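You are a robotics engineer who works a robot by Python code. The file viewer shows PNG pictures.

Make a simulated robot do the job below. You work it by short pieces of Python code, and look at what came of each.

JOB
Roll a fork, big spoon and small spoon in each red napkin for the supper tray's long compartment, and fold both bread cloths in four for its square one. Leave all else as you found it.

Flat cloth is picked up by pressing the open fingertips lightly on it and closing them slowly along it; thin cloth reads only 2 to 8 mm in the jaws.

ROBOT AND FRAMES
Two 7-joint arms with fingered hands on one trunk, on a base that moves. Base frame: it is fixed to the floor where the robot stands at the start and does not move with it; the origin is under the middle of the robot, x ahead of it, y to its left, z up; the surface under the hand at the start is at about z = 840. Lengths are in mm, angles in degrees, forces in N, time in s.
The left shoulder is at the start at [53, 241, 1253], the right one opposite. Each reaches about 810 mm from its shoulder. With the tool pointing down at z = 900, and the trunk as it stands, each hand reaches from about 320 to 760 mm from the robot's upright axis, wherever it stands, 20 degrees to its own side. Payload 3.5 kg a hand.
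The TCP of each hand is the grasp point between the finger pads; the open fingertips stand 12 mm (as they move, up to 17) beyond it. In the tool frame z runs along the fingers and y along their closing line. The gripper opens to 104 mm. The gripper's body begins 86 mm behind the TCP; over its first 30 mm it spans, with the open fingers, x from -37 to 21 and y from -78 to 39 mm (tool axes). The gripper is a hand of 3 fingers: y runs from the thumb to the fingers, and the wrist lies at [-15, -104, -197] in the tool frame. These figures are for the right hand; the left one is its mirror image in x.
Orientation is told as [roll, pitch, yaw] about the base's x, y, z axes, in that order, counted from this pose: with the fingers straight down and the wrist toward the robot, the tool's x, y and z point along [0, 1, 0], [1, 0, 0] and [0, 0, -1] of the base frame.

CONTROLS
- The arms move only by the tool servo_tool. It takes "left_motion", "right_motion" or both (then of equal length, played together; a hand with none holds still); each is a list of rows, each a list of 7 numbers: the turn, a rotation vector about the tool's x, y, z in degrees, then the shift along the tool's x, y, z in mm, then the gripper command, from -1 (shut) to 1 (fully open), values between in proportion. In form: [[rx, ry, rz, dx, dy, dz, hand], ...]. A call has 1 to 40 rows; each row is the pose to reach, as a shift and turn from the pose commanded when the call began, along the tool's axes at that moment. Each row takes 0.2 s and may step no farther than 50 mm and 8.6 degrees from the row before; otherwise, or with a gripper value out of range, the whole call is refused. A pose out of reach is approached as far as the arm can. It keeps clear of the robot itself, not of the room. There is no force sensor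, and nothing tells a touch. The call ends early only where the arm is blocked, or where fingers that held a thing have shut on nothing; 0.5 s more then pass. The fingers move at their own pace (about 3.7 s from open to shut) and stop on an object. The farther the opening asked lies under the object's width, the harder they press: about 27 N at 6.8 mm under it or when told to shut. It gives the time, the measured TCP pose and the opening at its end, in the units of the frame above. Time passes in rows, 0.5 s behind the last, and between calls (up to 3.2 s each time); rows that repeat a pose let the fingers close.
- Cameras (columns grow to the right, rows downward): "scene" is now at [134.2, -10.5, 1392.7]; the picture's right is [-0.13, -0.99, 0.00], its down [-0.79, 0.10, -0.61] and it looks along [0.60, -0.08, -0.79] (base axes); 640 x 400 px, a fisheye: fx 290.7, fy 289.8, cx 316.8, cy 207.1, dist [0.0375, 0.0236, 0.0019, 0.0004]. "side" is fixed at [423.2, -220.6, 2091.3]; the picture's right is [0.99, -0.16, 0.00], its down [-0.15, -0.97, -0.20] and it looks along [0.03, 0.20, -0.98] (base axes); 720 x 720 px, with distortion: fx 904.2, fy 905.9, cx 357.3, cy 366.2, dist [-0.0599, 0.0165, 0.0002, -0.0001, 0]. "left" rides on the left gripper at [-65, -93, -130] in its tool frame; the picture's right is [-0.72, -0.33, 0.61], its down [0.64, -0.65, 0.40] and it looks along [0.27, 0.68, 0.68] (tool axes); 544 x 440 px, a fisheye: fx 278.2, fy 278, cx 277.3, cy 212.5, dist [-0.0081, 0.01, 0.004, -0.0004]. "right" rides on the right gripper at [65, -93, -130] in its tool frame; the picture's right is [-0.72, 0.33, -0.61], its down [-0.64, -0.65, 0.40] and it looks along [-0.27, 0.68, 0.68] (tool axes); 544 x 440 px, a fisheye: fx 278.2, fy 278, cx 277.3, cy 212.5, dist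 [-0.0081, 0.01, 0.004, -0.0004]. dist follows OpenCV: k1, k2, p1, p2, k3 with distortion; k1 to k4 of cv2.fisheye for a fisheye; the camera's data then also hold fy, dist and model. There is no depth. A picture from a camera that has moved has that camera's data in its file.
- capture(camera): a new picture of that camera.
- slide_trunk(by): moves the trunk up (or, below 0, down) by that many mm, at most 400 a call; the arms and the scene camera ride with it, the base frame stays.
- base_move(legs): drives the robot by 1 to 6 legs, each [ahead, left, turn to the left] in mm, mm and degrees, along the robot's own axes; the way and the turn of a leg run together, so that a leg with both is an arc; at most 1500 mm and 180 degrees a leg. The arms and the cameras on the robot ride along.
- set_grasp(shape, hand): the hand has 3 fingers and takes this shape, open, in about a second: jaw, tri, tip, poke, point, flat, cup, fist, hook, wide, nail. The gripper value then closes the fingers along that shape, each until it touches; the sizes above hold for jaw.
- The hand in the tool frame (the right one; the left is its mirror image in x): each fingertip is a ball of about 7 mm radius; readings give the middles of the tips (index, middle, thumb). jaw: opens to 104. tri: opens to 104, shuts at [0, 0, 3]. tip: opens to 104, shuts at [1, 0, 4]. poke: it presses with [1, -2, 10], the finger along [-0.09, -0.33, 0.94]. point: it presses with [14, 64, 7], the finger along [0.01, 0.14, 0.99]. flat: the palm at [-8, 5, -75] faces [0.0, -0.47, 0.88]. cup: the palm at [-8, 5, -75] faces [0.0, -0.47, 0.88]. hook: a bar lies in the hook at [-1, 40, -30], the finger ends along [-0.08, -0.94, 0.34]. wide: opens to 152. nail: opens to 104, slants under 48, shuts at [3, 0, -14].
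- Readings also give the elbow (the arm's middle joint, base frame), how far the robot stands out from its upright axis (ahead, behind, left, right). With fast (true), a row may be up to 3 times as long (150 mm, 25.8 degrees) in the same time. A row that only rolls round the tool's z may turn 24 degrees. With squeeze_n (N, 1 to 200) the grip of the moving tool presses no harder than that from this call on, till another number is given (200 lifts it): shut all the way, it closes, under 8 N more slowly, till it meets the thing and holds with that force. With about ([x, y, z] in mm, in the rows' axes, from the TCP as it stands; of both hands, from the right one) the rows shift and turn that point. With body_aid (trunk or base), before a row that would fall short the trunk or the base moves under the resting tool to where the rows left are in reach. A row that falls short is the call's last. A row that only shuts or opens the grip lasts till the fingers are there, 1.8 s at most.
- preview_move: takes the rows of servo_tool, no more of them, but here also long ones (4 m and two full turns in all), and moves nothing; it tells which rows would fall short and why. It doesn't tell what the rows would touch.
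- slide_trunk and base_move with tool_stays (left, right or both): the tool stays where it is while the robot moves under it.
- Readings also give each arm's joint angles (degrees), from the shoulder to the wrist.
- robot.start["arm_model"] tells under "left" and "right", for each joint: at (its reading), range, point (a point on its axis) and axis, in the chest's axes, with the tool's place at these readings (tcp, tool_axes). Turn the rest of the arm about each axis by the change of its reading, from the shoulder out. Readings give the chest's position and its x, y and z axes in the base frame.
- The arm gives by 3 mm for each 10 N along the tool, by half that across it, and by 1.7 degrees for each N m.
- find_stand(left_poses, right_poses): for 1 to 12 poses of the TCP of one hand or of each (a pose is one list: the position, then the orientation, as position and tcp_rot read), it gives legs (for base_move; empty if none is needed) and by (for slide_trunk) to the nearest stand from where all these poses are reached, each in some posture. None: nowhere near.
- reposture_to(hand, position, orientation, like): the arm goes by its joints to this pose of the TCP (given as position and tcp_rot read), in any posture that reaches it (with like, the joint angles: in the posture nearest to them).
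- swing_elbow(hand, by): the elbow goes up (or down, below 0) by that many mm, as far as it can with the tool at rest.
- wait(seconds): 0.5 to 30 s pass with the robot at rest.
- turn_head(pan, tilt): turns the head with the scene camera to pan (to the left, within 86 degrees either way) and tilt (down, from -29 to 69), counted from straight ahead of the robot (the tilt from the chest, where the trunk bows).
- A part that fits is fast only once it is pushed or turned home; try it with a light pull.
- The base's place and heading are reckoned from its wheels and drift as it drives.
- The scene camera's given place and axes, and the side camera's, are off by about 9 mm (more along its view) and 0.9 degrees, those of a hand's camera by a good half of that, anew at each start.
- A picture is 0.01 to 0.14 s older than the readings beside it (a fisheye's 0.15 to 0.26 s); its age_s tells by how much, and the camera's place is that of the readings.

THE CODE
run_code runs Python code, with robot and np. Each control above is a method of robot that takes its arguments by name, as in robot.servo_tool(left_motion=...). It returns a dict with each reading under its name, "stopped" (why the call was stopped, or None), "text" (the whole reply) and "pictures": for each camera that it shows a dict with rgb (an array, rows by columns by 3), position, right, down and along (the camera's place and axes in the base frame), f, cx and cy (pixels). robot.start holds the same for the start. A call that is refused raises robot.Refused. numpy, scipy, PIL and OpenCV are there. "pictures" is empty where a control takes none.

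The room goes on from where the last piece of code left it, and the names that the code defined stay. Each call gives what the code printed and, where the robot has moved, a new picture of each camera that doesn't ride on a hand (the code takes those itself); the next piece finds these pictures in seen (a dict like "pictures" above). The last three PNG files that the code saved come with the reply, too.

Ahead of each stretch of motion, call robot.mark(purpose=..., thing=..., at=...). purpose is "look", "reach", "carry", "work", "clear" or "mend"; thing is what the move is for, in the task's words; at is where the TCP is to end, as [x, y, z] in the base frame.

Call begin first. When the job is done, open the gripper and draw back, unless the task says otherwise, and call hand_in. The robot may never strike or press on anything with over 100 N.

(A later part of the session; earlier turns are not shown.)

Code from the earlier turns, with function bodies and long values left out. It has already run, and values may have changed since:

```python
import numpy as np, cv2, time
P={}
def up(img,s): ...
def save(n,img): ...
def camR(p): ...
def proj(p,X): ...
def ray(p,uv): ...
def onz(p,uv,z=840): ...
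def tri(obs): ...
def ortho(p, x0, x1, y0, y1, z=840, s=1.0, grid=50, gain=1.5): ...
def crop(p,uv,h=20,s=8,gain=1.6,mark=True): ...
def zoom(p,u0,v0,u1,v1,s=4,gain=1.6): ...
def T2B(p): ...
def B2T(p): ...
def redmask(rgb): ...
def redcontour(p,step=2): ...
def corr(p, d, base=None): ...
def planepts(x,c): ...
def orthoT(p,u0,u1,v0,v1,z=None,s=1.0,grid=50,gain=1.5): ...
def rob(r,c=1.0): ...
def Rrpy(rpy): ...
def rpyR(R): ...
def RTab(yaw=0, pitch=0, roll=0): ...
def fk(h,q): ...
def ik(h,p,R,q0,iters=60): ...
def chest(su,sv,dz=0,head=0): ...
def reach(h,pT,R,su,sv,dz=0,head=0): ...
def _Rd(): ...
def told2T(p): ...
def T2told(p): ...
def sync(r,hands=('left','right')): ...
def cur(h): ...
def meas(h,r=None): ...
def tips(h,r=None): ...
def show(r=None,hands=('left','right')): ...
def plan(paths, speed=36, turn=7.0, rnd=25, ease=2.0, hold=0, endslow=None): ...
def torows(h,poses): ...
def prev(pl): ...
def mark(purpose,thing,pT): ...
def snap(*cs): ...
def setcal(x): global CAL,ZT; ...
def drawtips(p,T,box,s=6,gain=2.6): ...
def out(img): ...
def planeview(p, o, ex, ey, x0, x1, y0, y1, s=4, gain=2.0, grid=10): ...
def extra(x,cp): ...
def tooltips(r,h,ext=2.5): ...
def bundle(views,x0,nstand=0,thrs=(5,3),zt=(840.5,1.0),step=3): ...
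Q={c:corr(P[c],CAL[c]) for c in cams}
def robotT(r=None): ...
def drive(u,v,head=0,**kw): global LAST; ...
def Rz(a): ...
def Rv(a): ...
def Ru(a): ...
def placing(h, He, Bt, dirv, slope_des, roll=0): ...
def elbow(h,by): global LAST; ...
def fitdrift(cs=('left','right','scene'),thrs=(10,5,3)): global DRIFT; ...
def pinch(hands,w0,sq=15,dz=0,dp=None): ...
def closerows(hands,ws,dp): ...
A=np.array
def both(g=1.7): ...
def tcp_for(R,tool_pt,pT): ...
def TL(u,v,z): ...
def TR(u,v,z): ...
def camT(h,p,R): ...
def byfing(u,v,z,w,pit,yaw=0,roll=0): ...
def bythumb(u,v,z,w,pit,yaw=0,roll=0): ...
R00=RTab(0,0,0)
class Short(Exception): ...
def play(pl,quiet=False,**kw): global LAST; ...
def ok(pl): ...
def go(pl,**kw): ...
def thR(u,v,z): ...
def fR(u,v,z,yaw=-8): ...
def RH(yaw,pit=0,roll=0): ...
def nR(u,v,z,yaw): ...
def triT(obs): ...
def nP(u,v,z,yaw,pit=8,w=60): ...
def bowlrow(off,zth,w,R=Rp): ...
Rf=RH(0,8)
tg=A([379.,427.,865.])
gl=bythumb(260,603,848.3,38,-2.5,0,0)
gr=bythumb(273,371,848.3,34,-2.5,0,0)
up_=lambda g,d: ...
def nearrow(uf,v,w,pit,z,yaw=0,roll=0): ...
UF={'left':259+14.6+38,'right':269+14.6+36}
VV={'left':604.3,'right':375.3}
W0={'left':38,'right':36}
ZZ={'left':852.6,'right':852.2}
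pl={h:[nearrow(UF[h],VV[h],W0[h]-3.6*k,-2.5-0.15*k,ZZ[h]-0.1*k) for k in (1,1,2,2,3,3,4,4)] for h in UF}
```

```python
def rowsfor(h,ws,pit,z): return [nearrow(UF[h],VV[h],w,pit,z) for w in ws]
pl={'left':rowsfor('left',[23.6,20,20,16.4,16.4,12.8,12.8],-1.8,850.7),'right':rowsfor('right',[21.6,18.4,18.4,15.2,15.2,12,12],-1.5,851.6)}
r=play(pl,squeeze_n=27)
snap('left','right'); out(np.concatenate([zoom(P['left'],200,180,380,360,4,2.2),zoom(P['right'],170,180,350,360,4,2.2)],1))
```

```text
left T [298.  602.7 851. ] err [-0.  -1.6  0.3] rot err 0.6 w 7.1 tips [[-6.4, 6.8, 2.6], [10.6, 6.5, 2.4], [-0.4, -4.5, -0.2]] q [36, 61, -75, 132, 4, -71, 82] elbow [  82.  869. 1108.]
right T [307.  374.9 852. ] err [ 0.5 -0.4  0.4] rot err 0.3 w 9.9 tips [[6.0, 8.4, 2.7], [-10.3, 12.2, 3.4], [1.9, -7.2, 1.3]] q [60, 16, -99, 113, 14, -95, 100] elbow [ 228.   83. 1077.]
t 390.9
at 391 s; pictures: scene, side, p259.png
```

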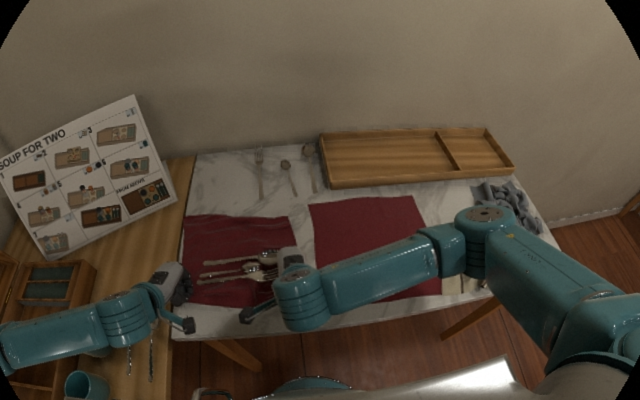

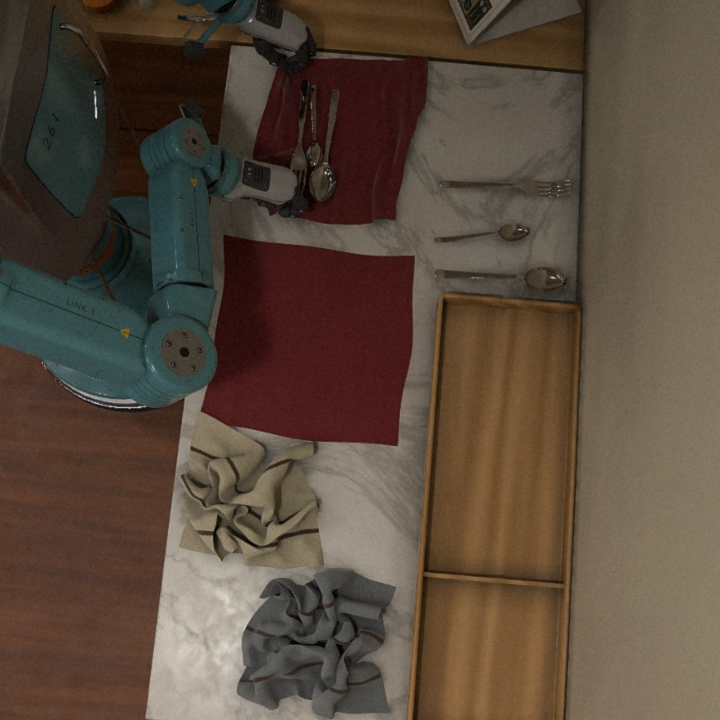

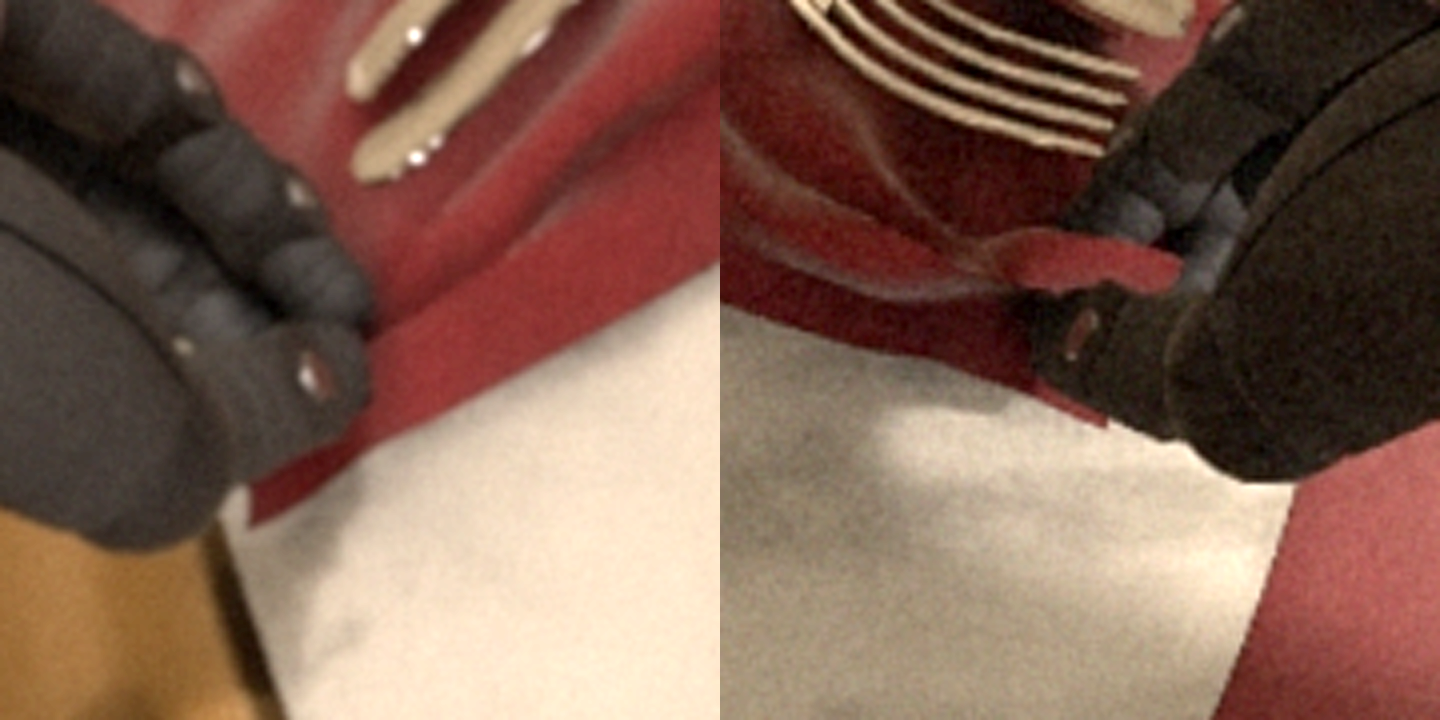

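```python
pl={h:[(cur(h)[0]+[1.5,0,0.3],cur(h)[1],0)]*2 for h in ('left','right')}
play(pl,squeeze_n=27)
mark('work','red napkin',cur('right')[0]+[60,0,20])
pl=plan({h:[(cur(h)[0]+[3,0,14],RTab(0,0,0),0)] for h in ('left','right')},speed=5,ease=1.0); go(pl)
snap('left','right'); both()
```

```text
left T [299.2 603.  851.3] err [-0.4 -1.3  0.3] rot err 0.5 w 2.2 tips [[-6.9, 5.7, 3.0], [11.0, 4.7, 3.0], [-0.1, -4.0, 0.6]] q [36, 61, -75, 132, 5, -71, 81] elbow [  82.  869. 1108.]
right T [308.1 375.2 853.1] err [ 0.1 -0.1  1.2] rot err 0.4 w 0.0 tips [[6.2, 7.1, 4.7], [-10.8, 4.4, 5.2], [0.2, -6.8, 3.6]] q [60, 16, -99, 113, 14, -95, 100] elbow [ 228.   83. 1077.]
t 392.2
4 rows: every row is in reach
left T [302.  603.5 864.4] err [-0.6 -0.8 -0.6] rot err 0.6 w 0.0 tips [[-5.1, 4.7, 3.9], [10.6, 4.4, 1.9], [-0.1, -4.0, 0.6]] q [40, 62, -76, 134, 10, -73, 80] elbow [  89.  871. 1118.]
right T [311.2 375.1 865.4] err [ 0.2 -0.2 -0.5] rot err 0.1 w 0.0 tips [[7.0, 3.8, 3.8], [-10.0, 2.4, 4.9], [0.2, -4.4, 4.4]] q [62, 16, -97, 114, 17, -95, 98] elbow [ 233.   82. 1083.]
t 393.5
at 394 s; pictures: scene, side, p260.png
```

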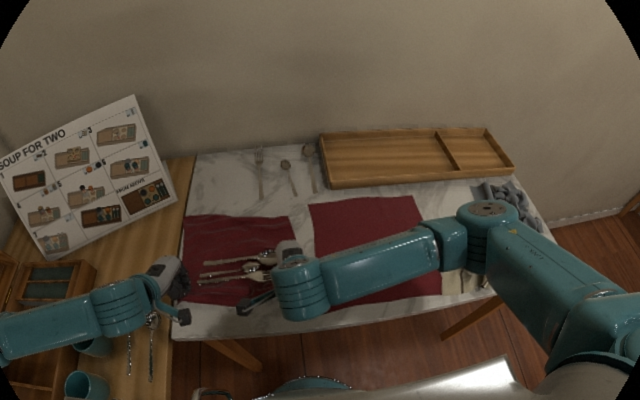

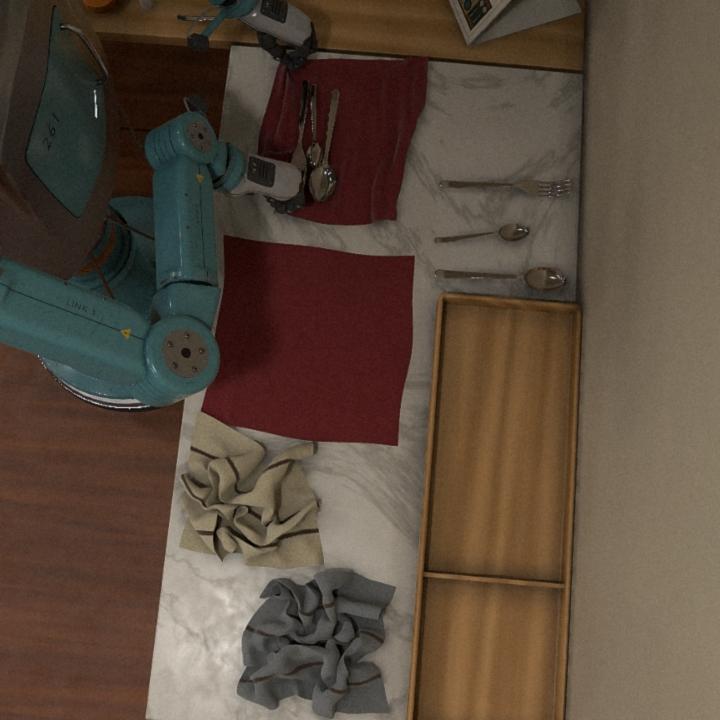

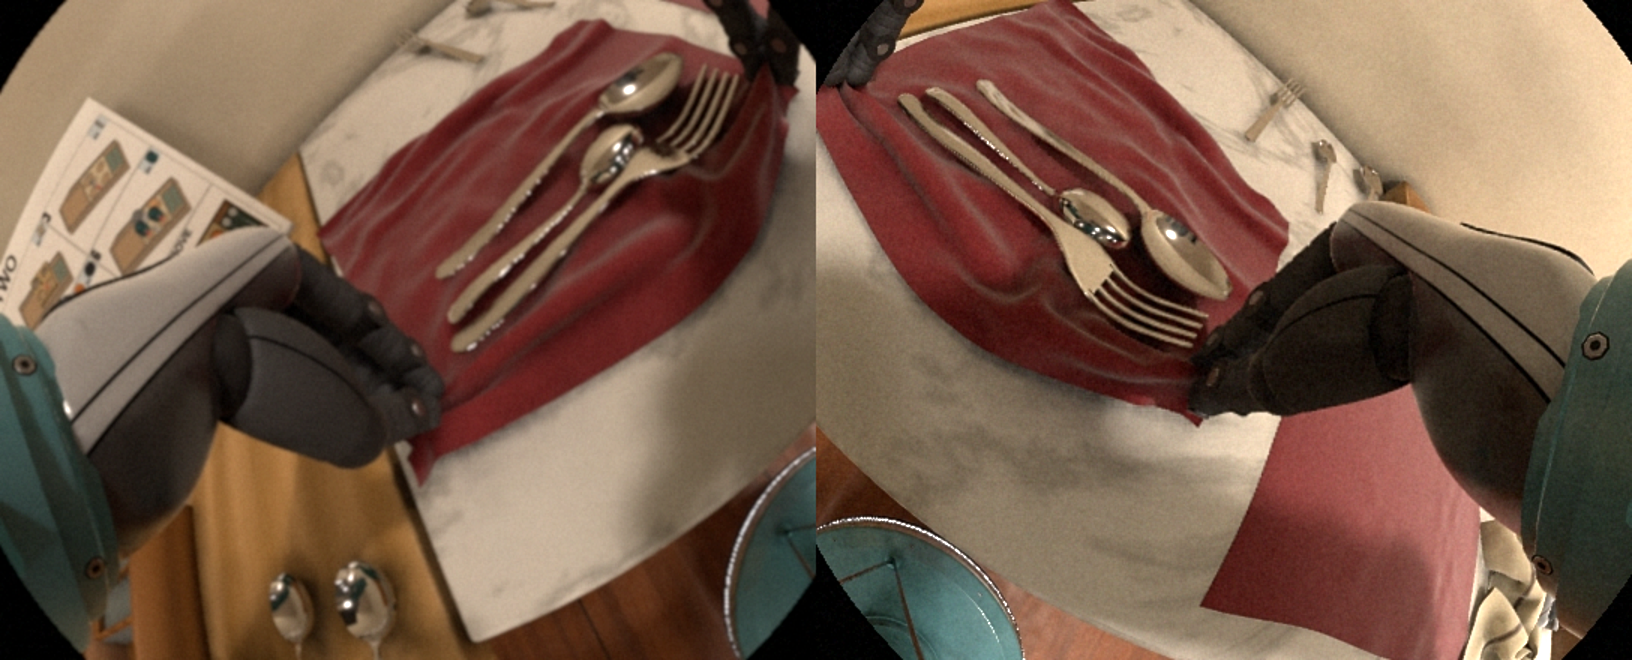

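```python
pl=plan({'left':[(A([316,608,878.]),R00,0)],'right':[(A([318,360,878.]),R00,0)]},speed=4,ease=1.0); go(pl)
snap('left','right','side'); both(); out(orthoT(Q['side'],230,540,330,640,z=850,s=3.4,grid=20,gain=1.9))
```

```text
7 rows: every row is in reach
left T [315.6 606.7 877.4] err [-0.4 -1.3 -0.6] rot err 0.6 w 0.0 tips [[-5.1, 4.7, 3.9], [10.6, 4.4, 1.9], [-0.1, -4.0, 0.6]] q [42, 62, -74, 133, 14, -72, 78] elbow [  94.  872. 1124.]
right T [318.6 360.1 878.2] err [0.6 0.1 0.2] rot err 0.3 w 0.0 tips [[7.0, 3.8, 3.8], [-8.9, 2.6, 5.4], [0.2, -4.4, 4.4]] q [63, 19, -95, 117, 19, -95, 97] elbow [ 234.   65. 1091.]
t 398.8
at 399 s; pictures: scene, side, p261.png, p262.png
```

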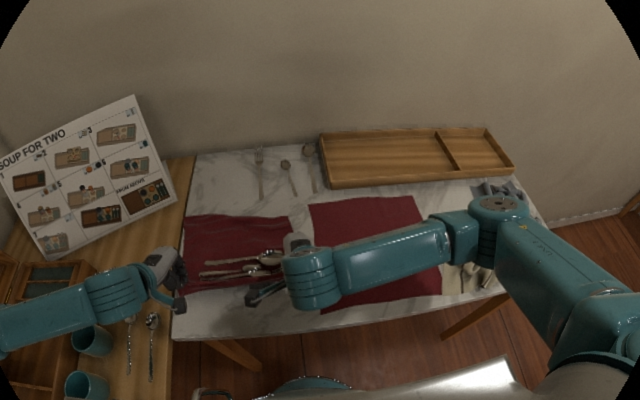

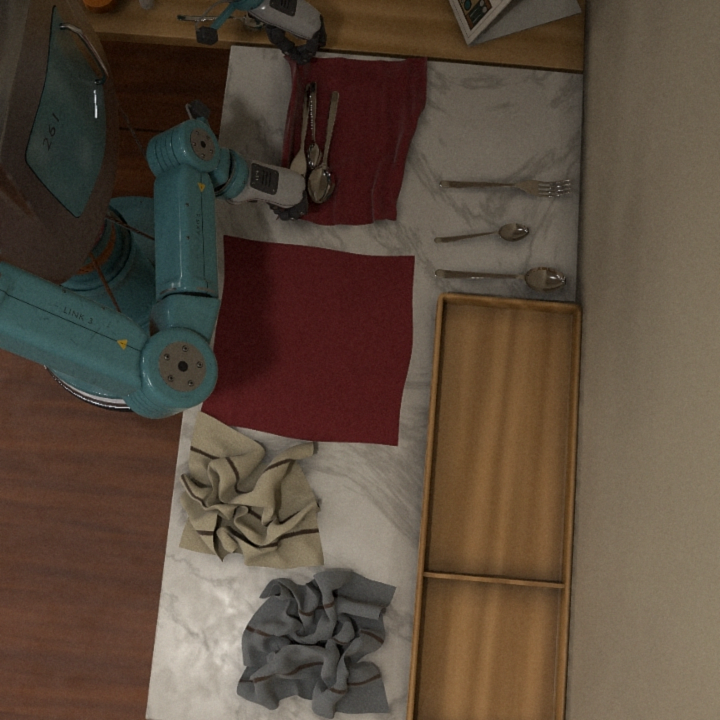

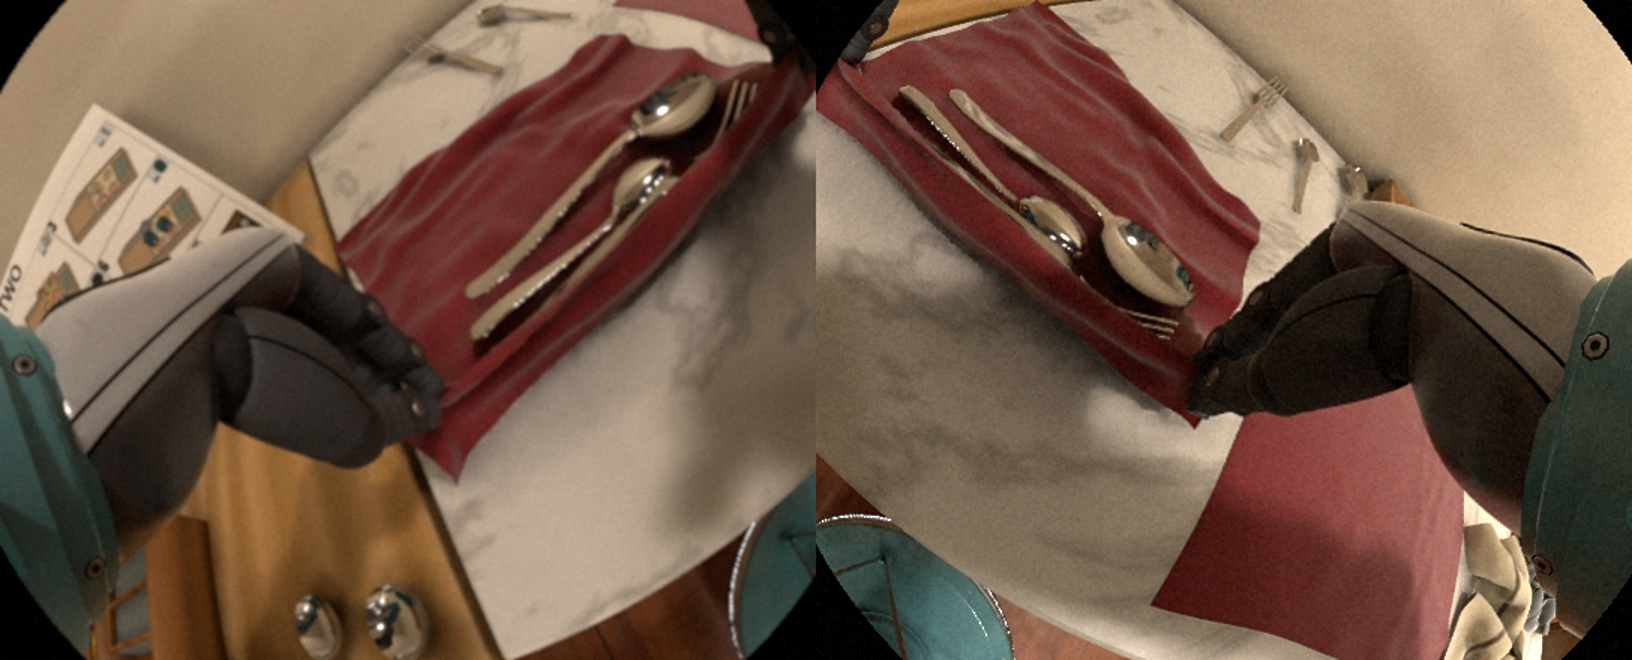

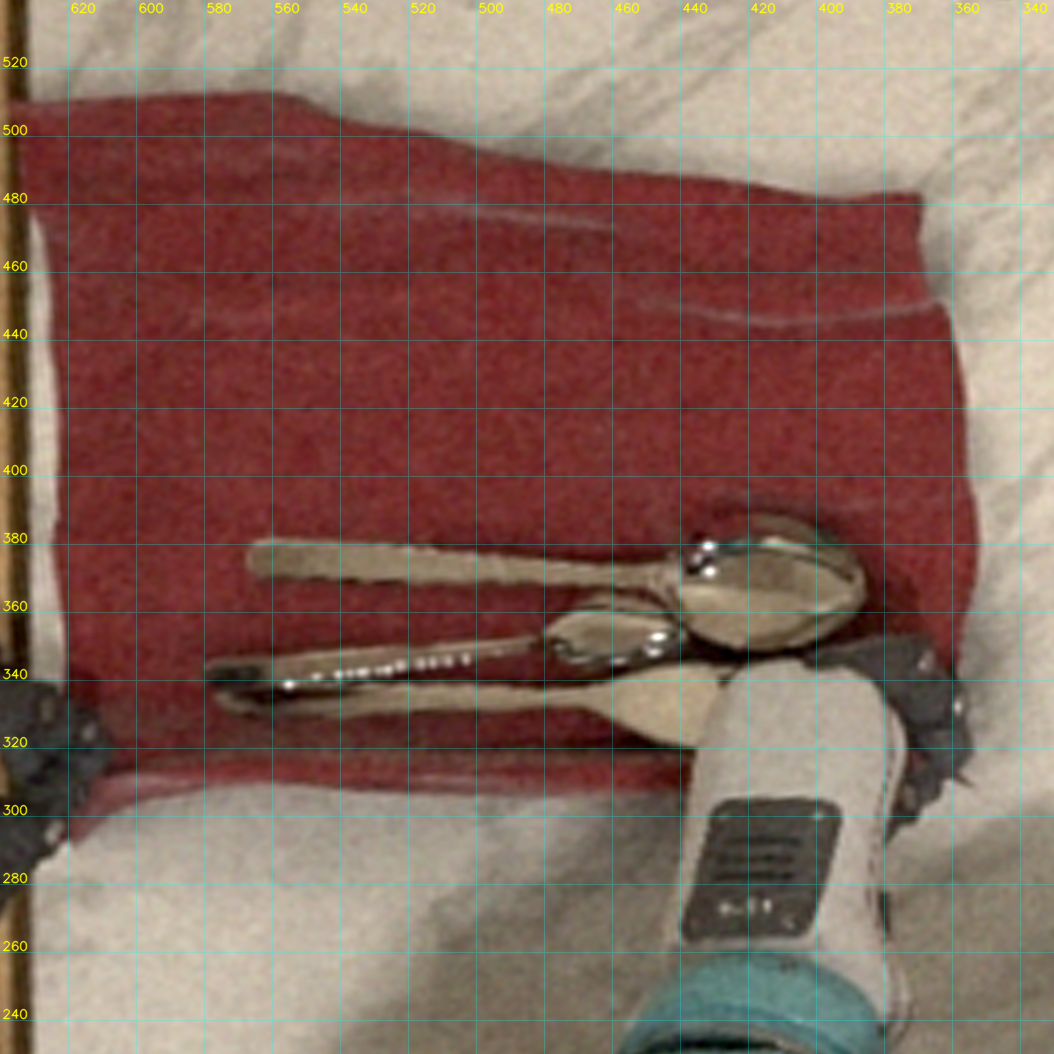

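```python
pl=plan({'left':[(A([338,609,883.]),R00,0),(A([362,609,880.]),R00,0)],'right':[(A([340,359,883.]),R00,0),(A([364,359,880.]),R00,0)]},speed=6,ease=1.0); go(pl)
snap('left','right','side'); both(); out(orthoT(Q['side'],230,540,330,640,z=850,s=3.4,grid=20,gain=1.9))
```

```text
9 rows: every row is in reach
left T [361.5 607.4 880. ] err [-0.5 -1.6  0. ] rot err 0.5 w 0.0 tips [[-5.1, 4.7, 3.9], [10.6, 4.4, 1.9], [-0.1, -4.0, 0.6]] q [46, 58, -72, 125, 20, -70, 73] elbow [ 115.  861. 1121.]
right T [363.8 358.9 879.5] err [-0.2 -0.1 -0.5] rot err 0.2 w 0.0 tips [[7.0, 3.8, 3.8], [-8.9, 2.6, 5.4], [0.2, -4.4, 4.4]] q [66, 19, -93, 109, 22, -89, 93] elbow [ 242.   66. 1105.]
t 401.1
at 401 s; pictures: scene, side, p263.png, p264.png
```

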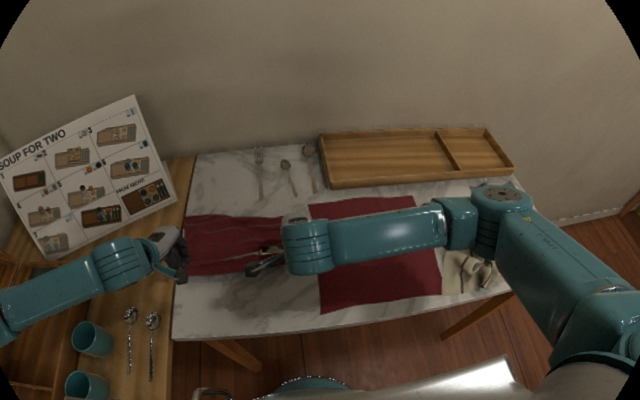

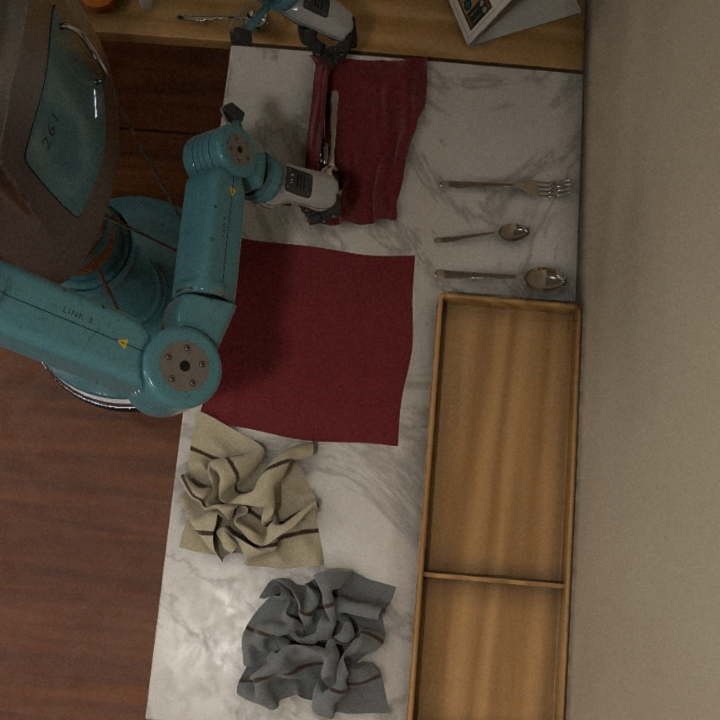

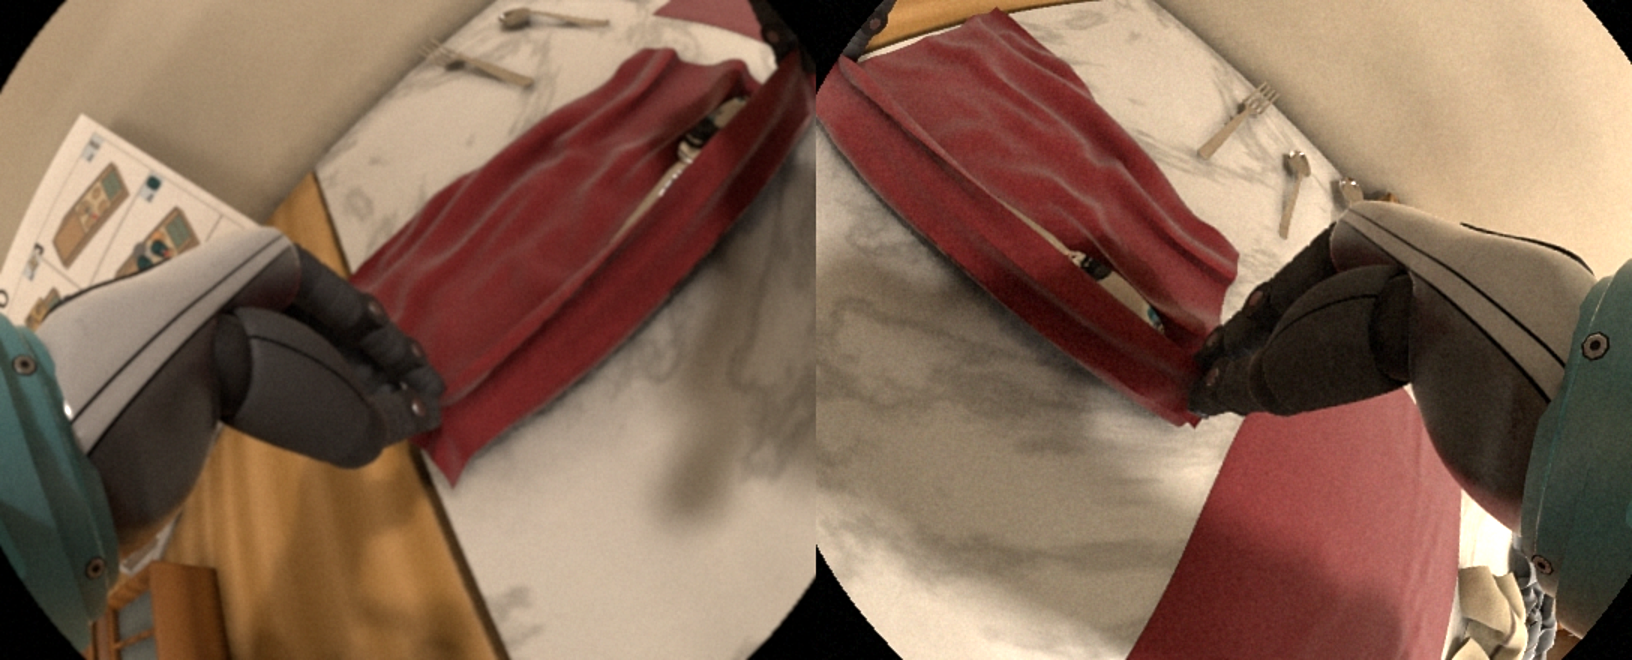

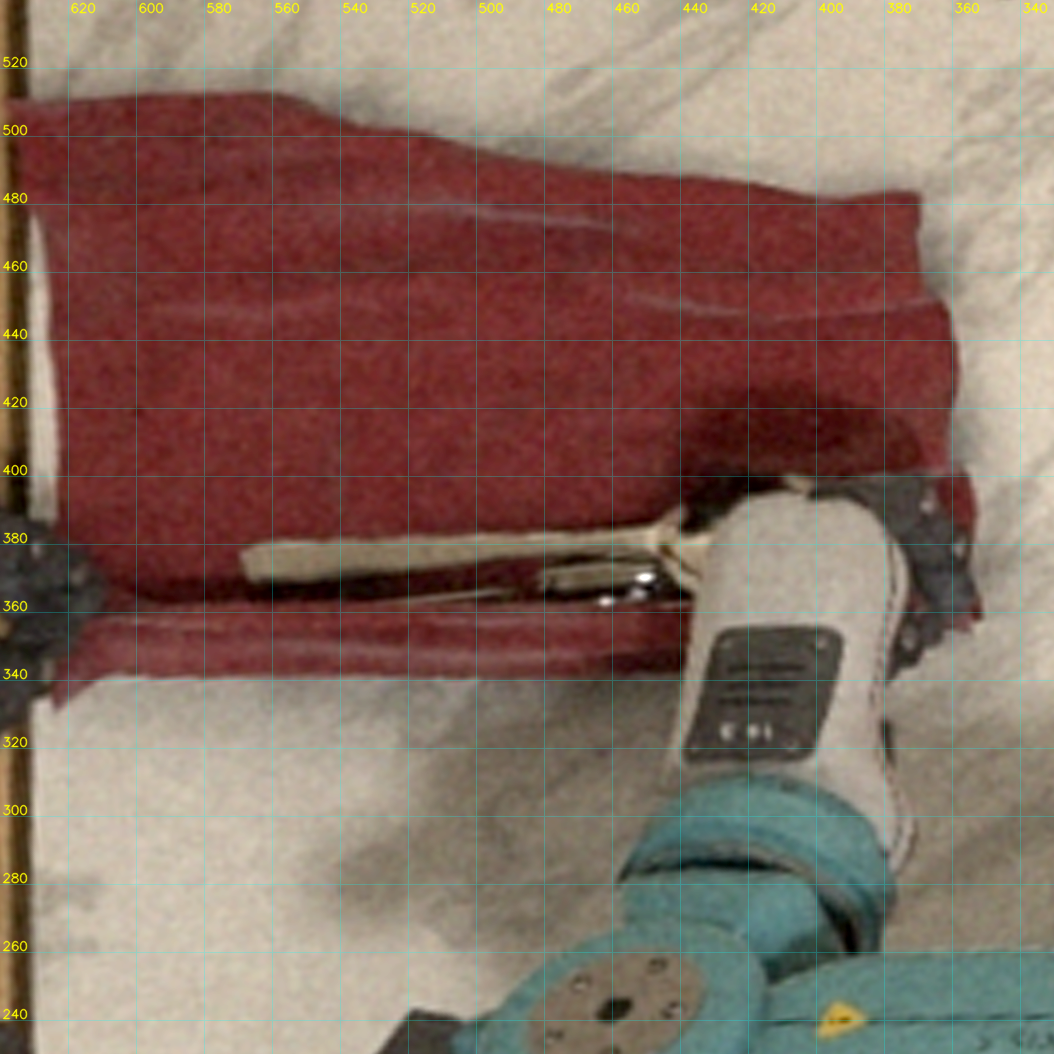

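```python
mark('work','red napkin',[392,360,857])
pl=plan({'left':[(A([378,609,874.]),R00,0),(A([392,608,857.]),R00,0)],'right':[(A([380,359,874.]),R00,0),(A([394,360,857.]),R00,0)]},speed=6,ease=1.0); go(pl)
snap('left','right','side'); both(); out(orthoT(Q['side'],280,540,330,640,z=850,s=3.4,grid=20,gain=1.9))
```

```text
8 rows: every row is in reach
left T [391.8 606.2 857.6] err [-0.2 -1.8  0.6] rot err 0.6 w 0.0 tips [[-5.1, 4.7, 3.9], [10.6, 4.4, 1.9], [-0.1, -4.0, 0.6]] q [47, 54, -72, 116, 20, -66, 70] elbow [ 127.  846. 1108.]
right T [394.8 360.3 858.1] err [0.8 0.3 1.1] rot err 0.2 w 0.0 tips [[7.0, 3.8, 3.8], [-8.9, 2.6, 5.4], [0.2, -4.4, 4.4]] q [65, 18, -93, 100, 22, -82, 90] elbow [ 241.   73. 1100.]
t 403.4
at 404 s; pictures: scene, side, p265.png, p266.png
```

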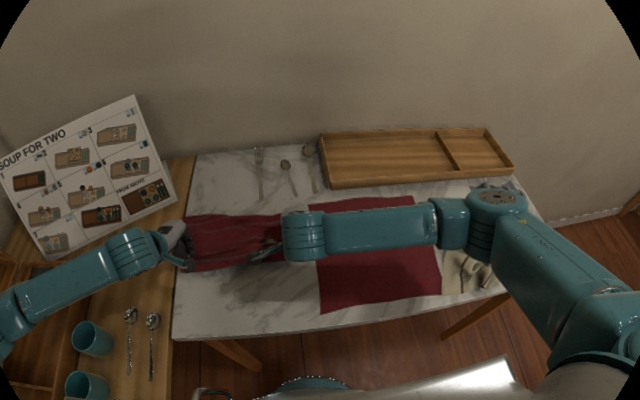

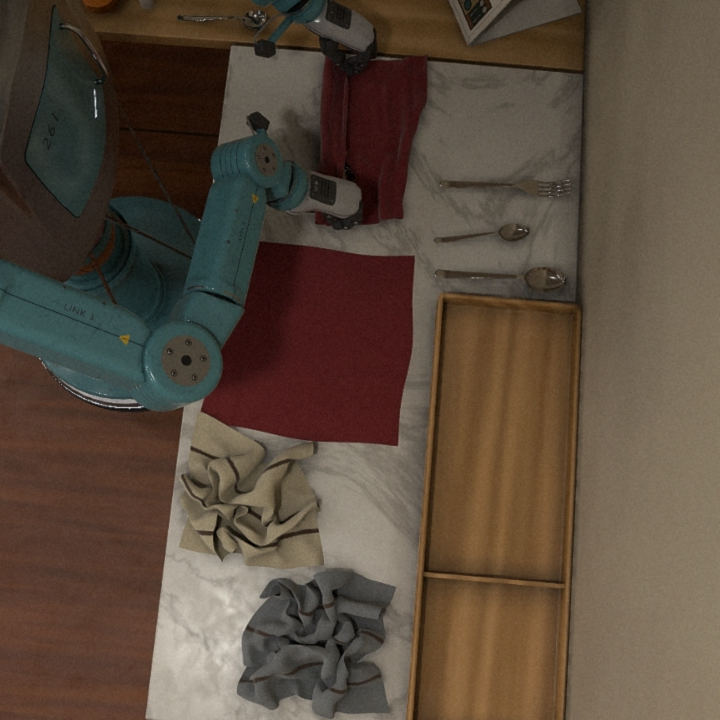

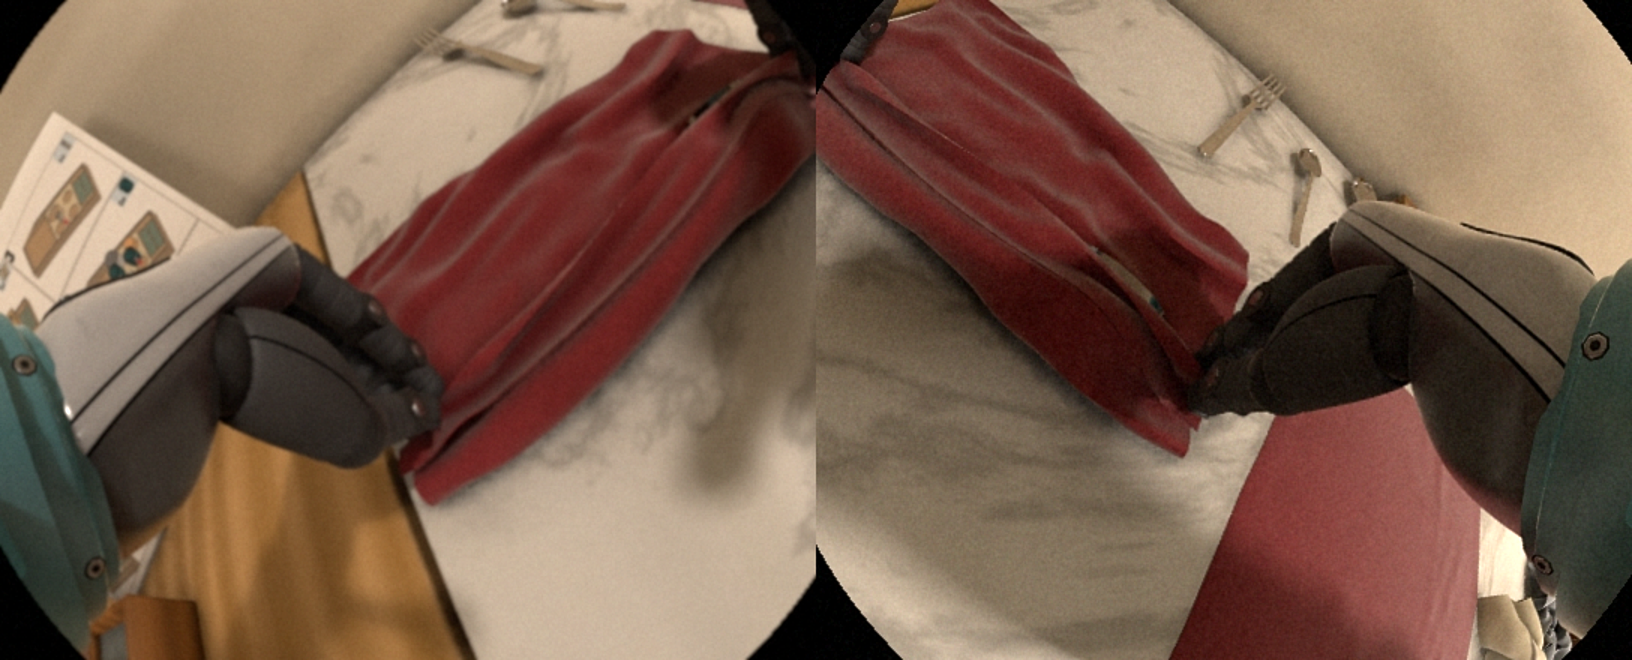

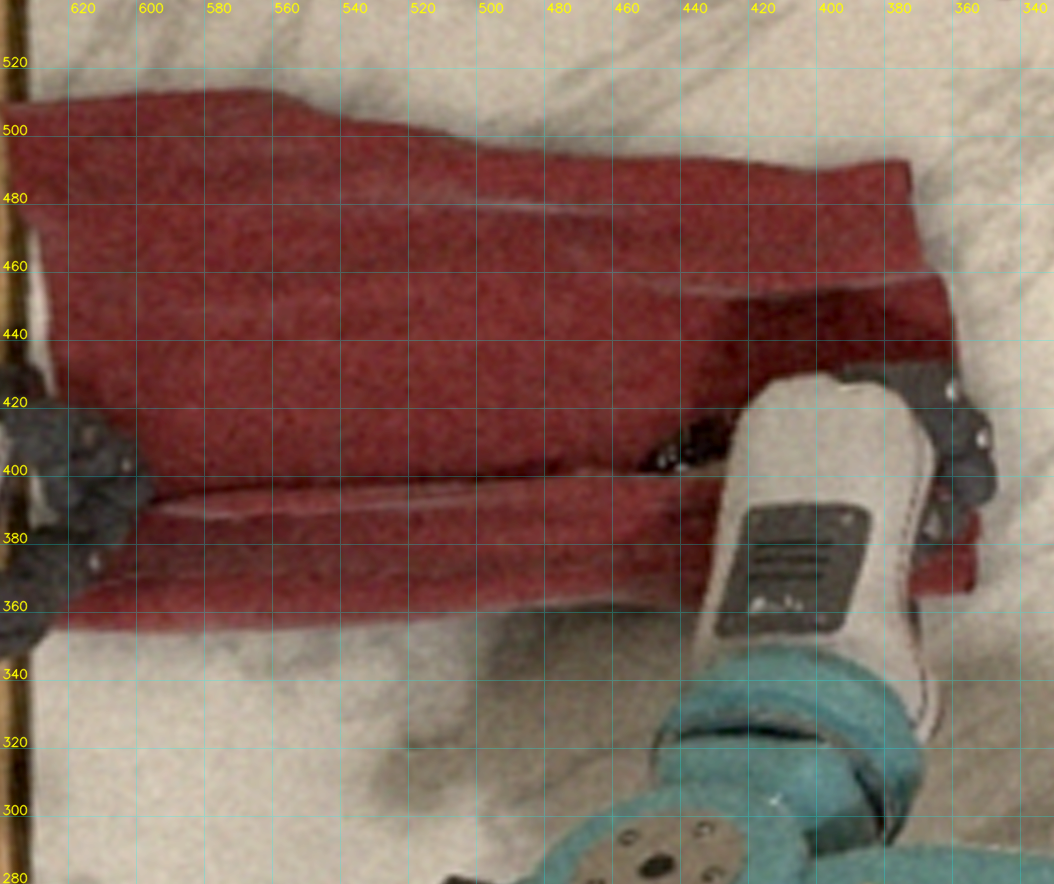

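```python
pL,_,_=cur('left'); pR,_,_=cur('right')
mark('reach','red napkin',[478,385,880])
pl=plan({'left':[(pL+[6,0,2],R00,14),(pL+[12,3,20],R00,24),(A([482,606,880.]),RTab(0,3,0),36)],
         'right':[(pR+[6,0,2],R00,14),(pR+[12,-5,20],R00,24),(A([478,385,882.]),RTab(0,3,0),36)]},speed=[6,10,26],ease=1.0); go(pl)
snap('left','right','side','scene'); both(); out(orthoT(Q['side'],320,560,330,660,z=846,s=3.4,grid=20,gain=1.9))
out(np.concatenate([zoom(P['left'],200,80,500,380,3,2.2),zoom(P['right'],100,120,400,420,3,2.2)],1))
```

```text
9 rows: every row is in reach
left T [481.5 605.2 879.8] err [-0.5 -0.8 -0.2] rot err 0.2 w 36.0 tips [[-6.5, 24.8, 3.7], [11.2, 24.9, 4.3], [0.8, -26.0, 2.7]] q [58, 44, -70, 95, 36, -64, 56] elbow [ 182.  809. 1117.]
right T [478.  384.7 881.9] err [ 0.  -0.3 -0.1] rot err 0.2 w 34.4 tips [[5.1, 25.0, 3.5], [-10.5, 24.9, 3.5], [0.3, -24.9, 3.3]] q [71, 9, -87, 78, 33, -73, 76] elbow [ 263.  121. 1126.]
t 406.6
at 407 s; pictures: scene, side, p267.png, p268.png, p269.png
```

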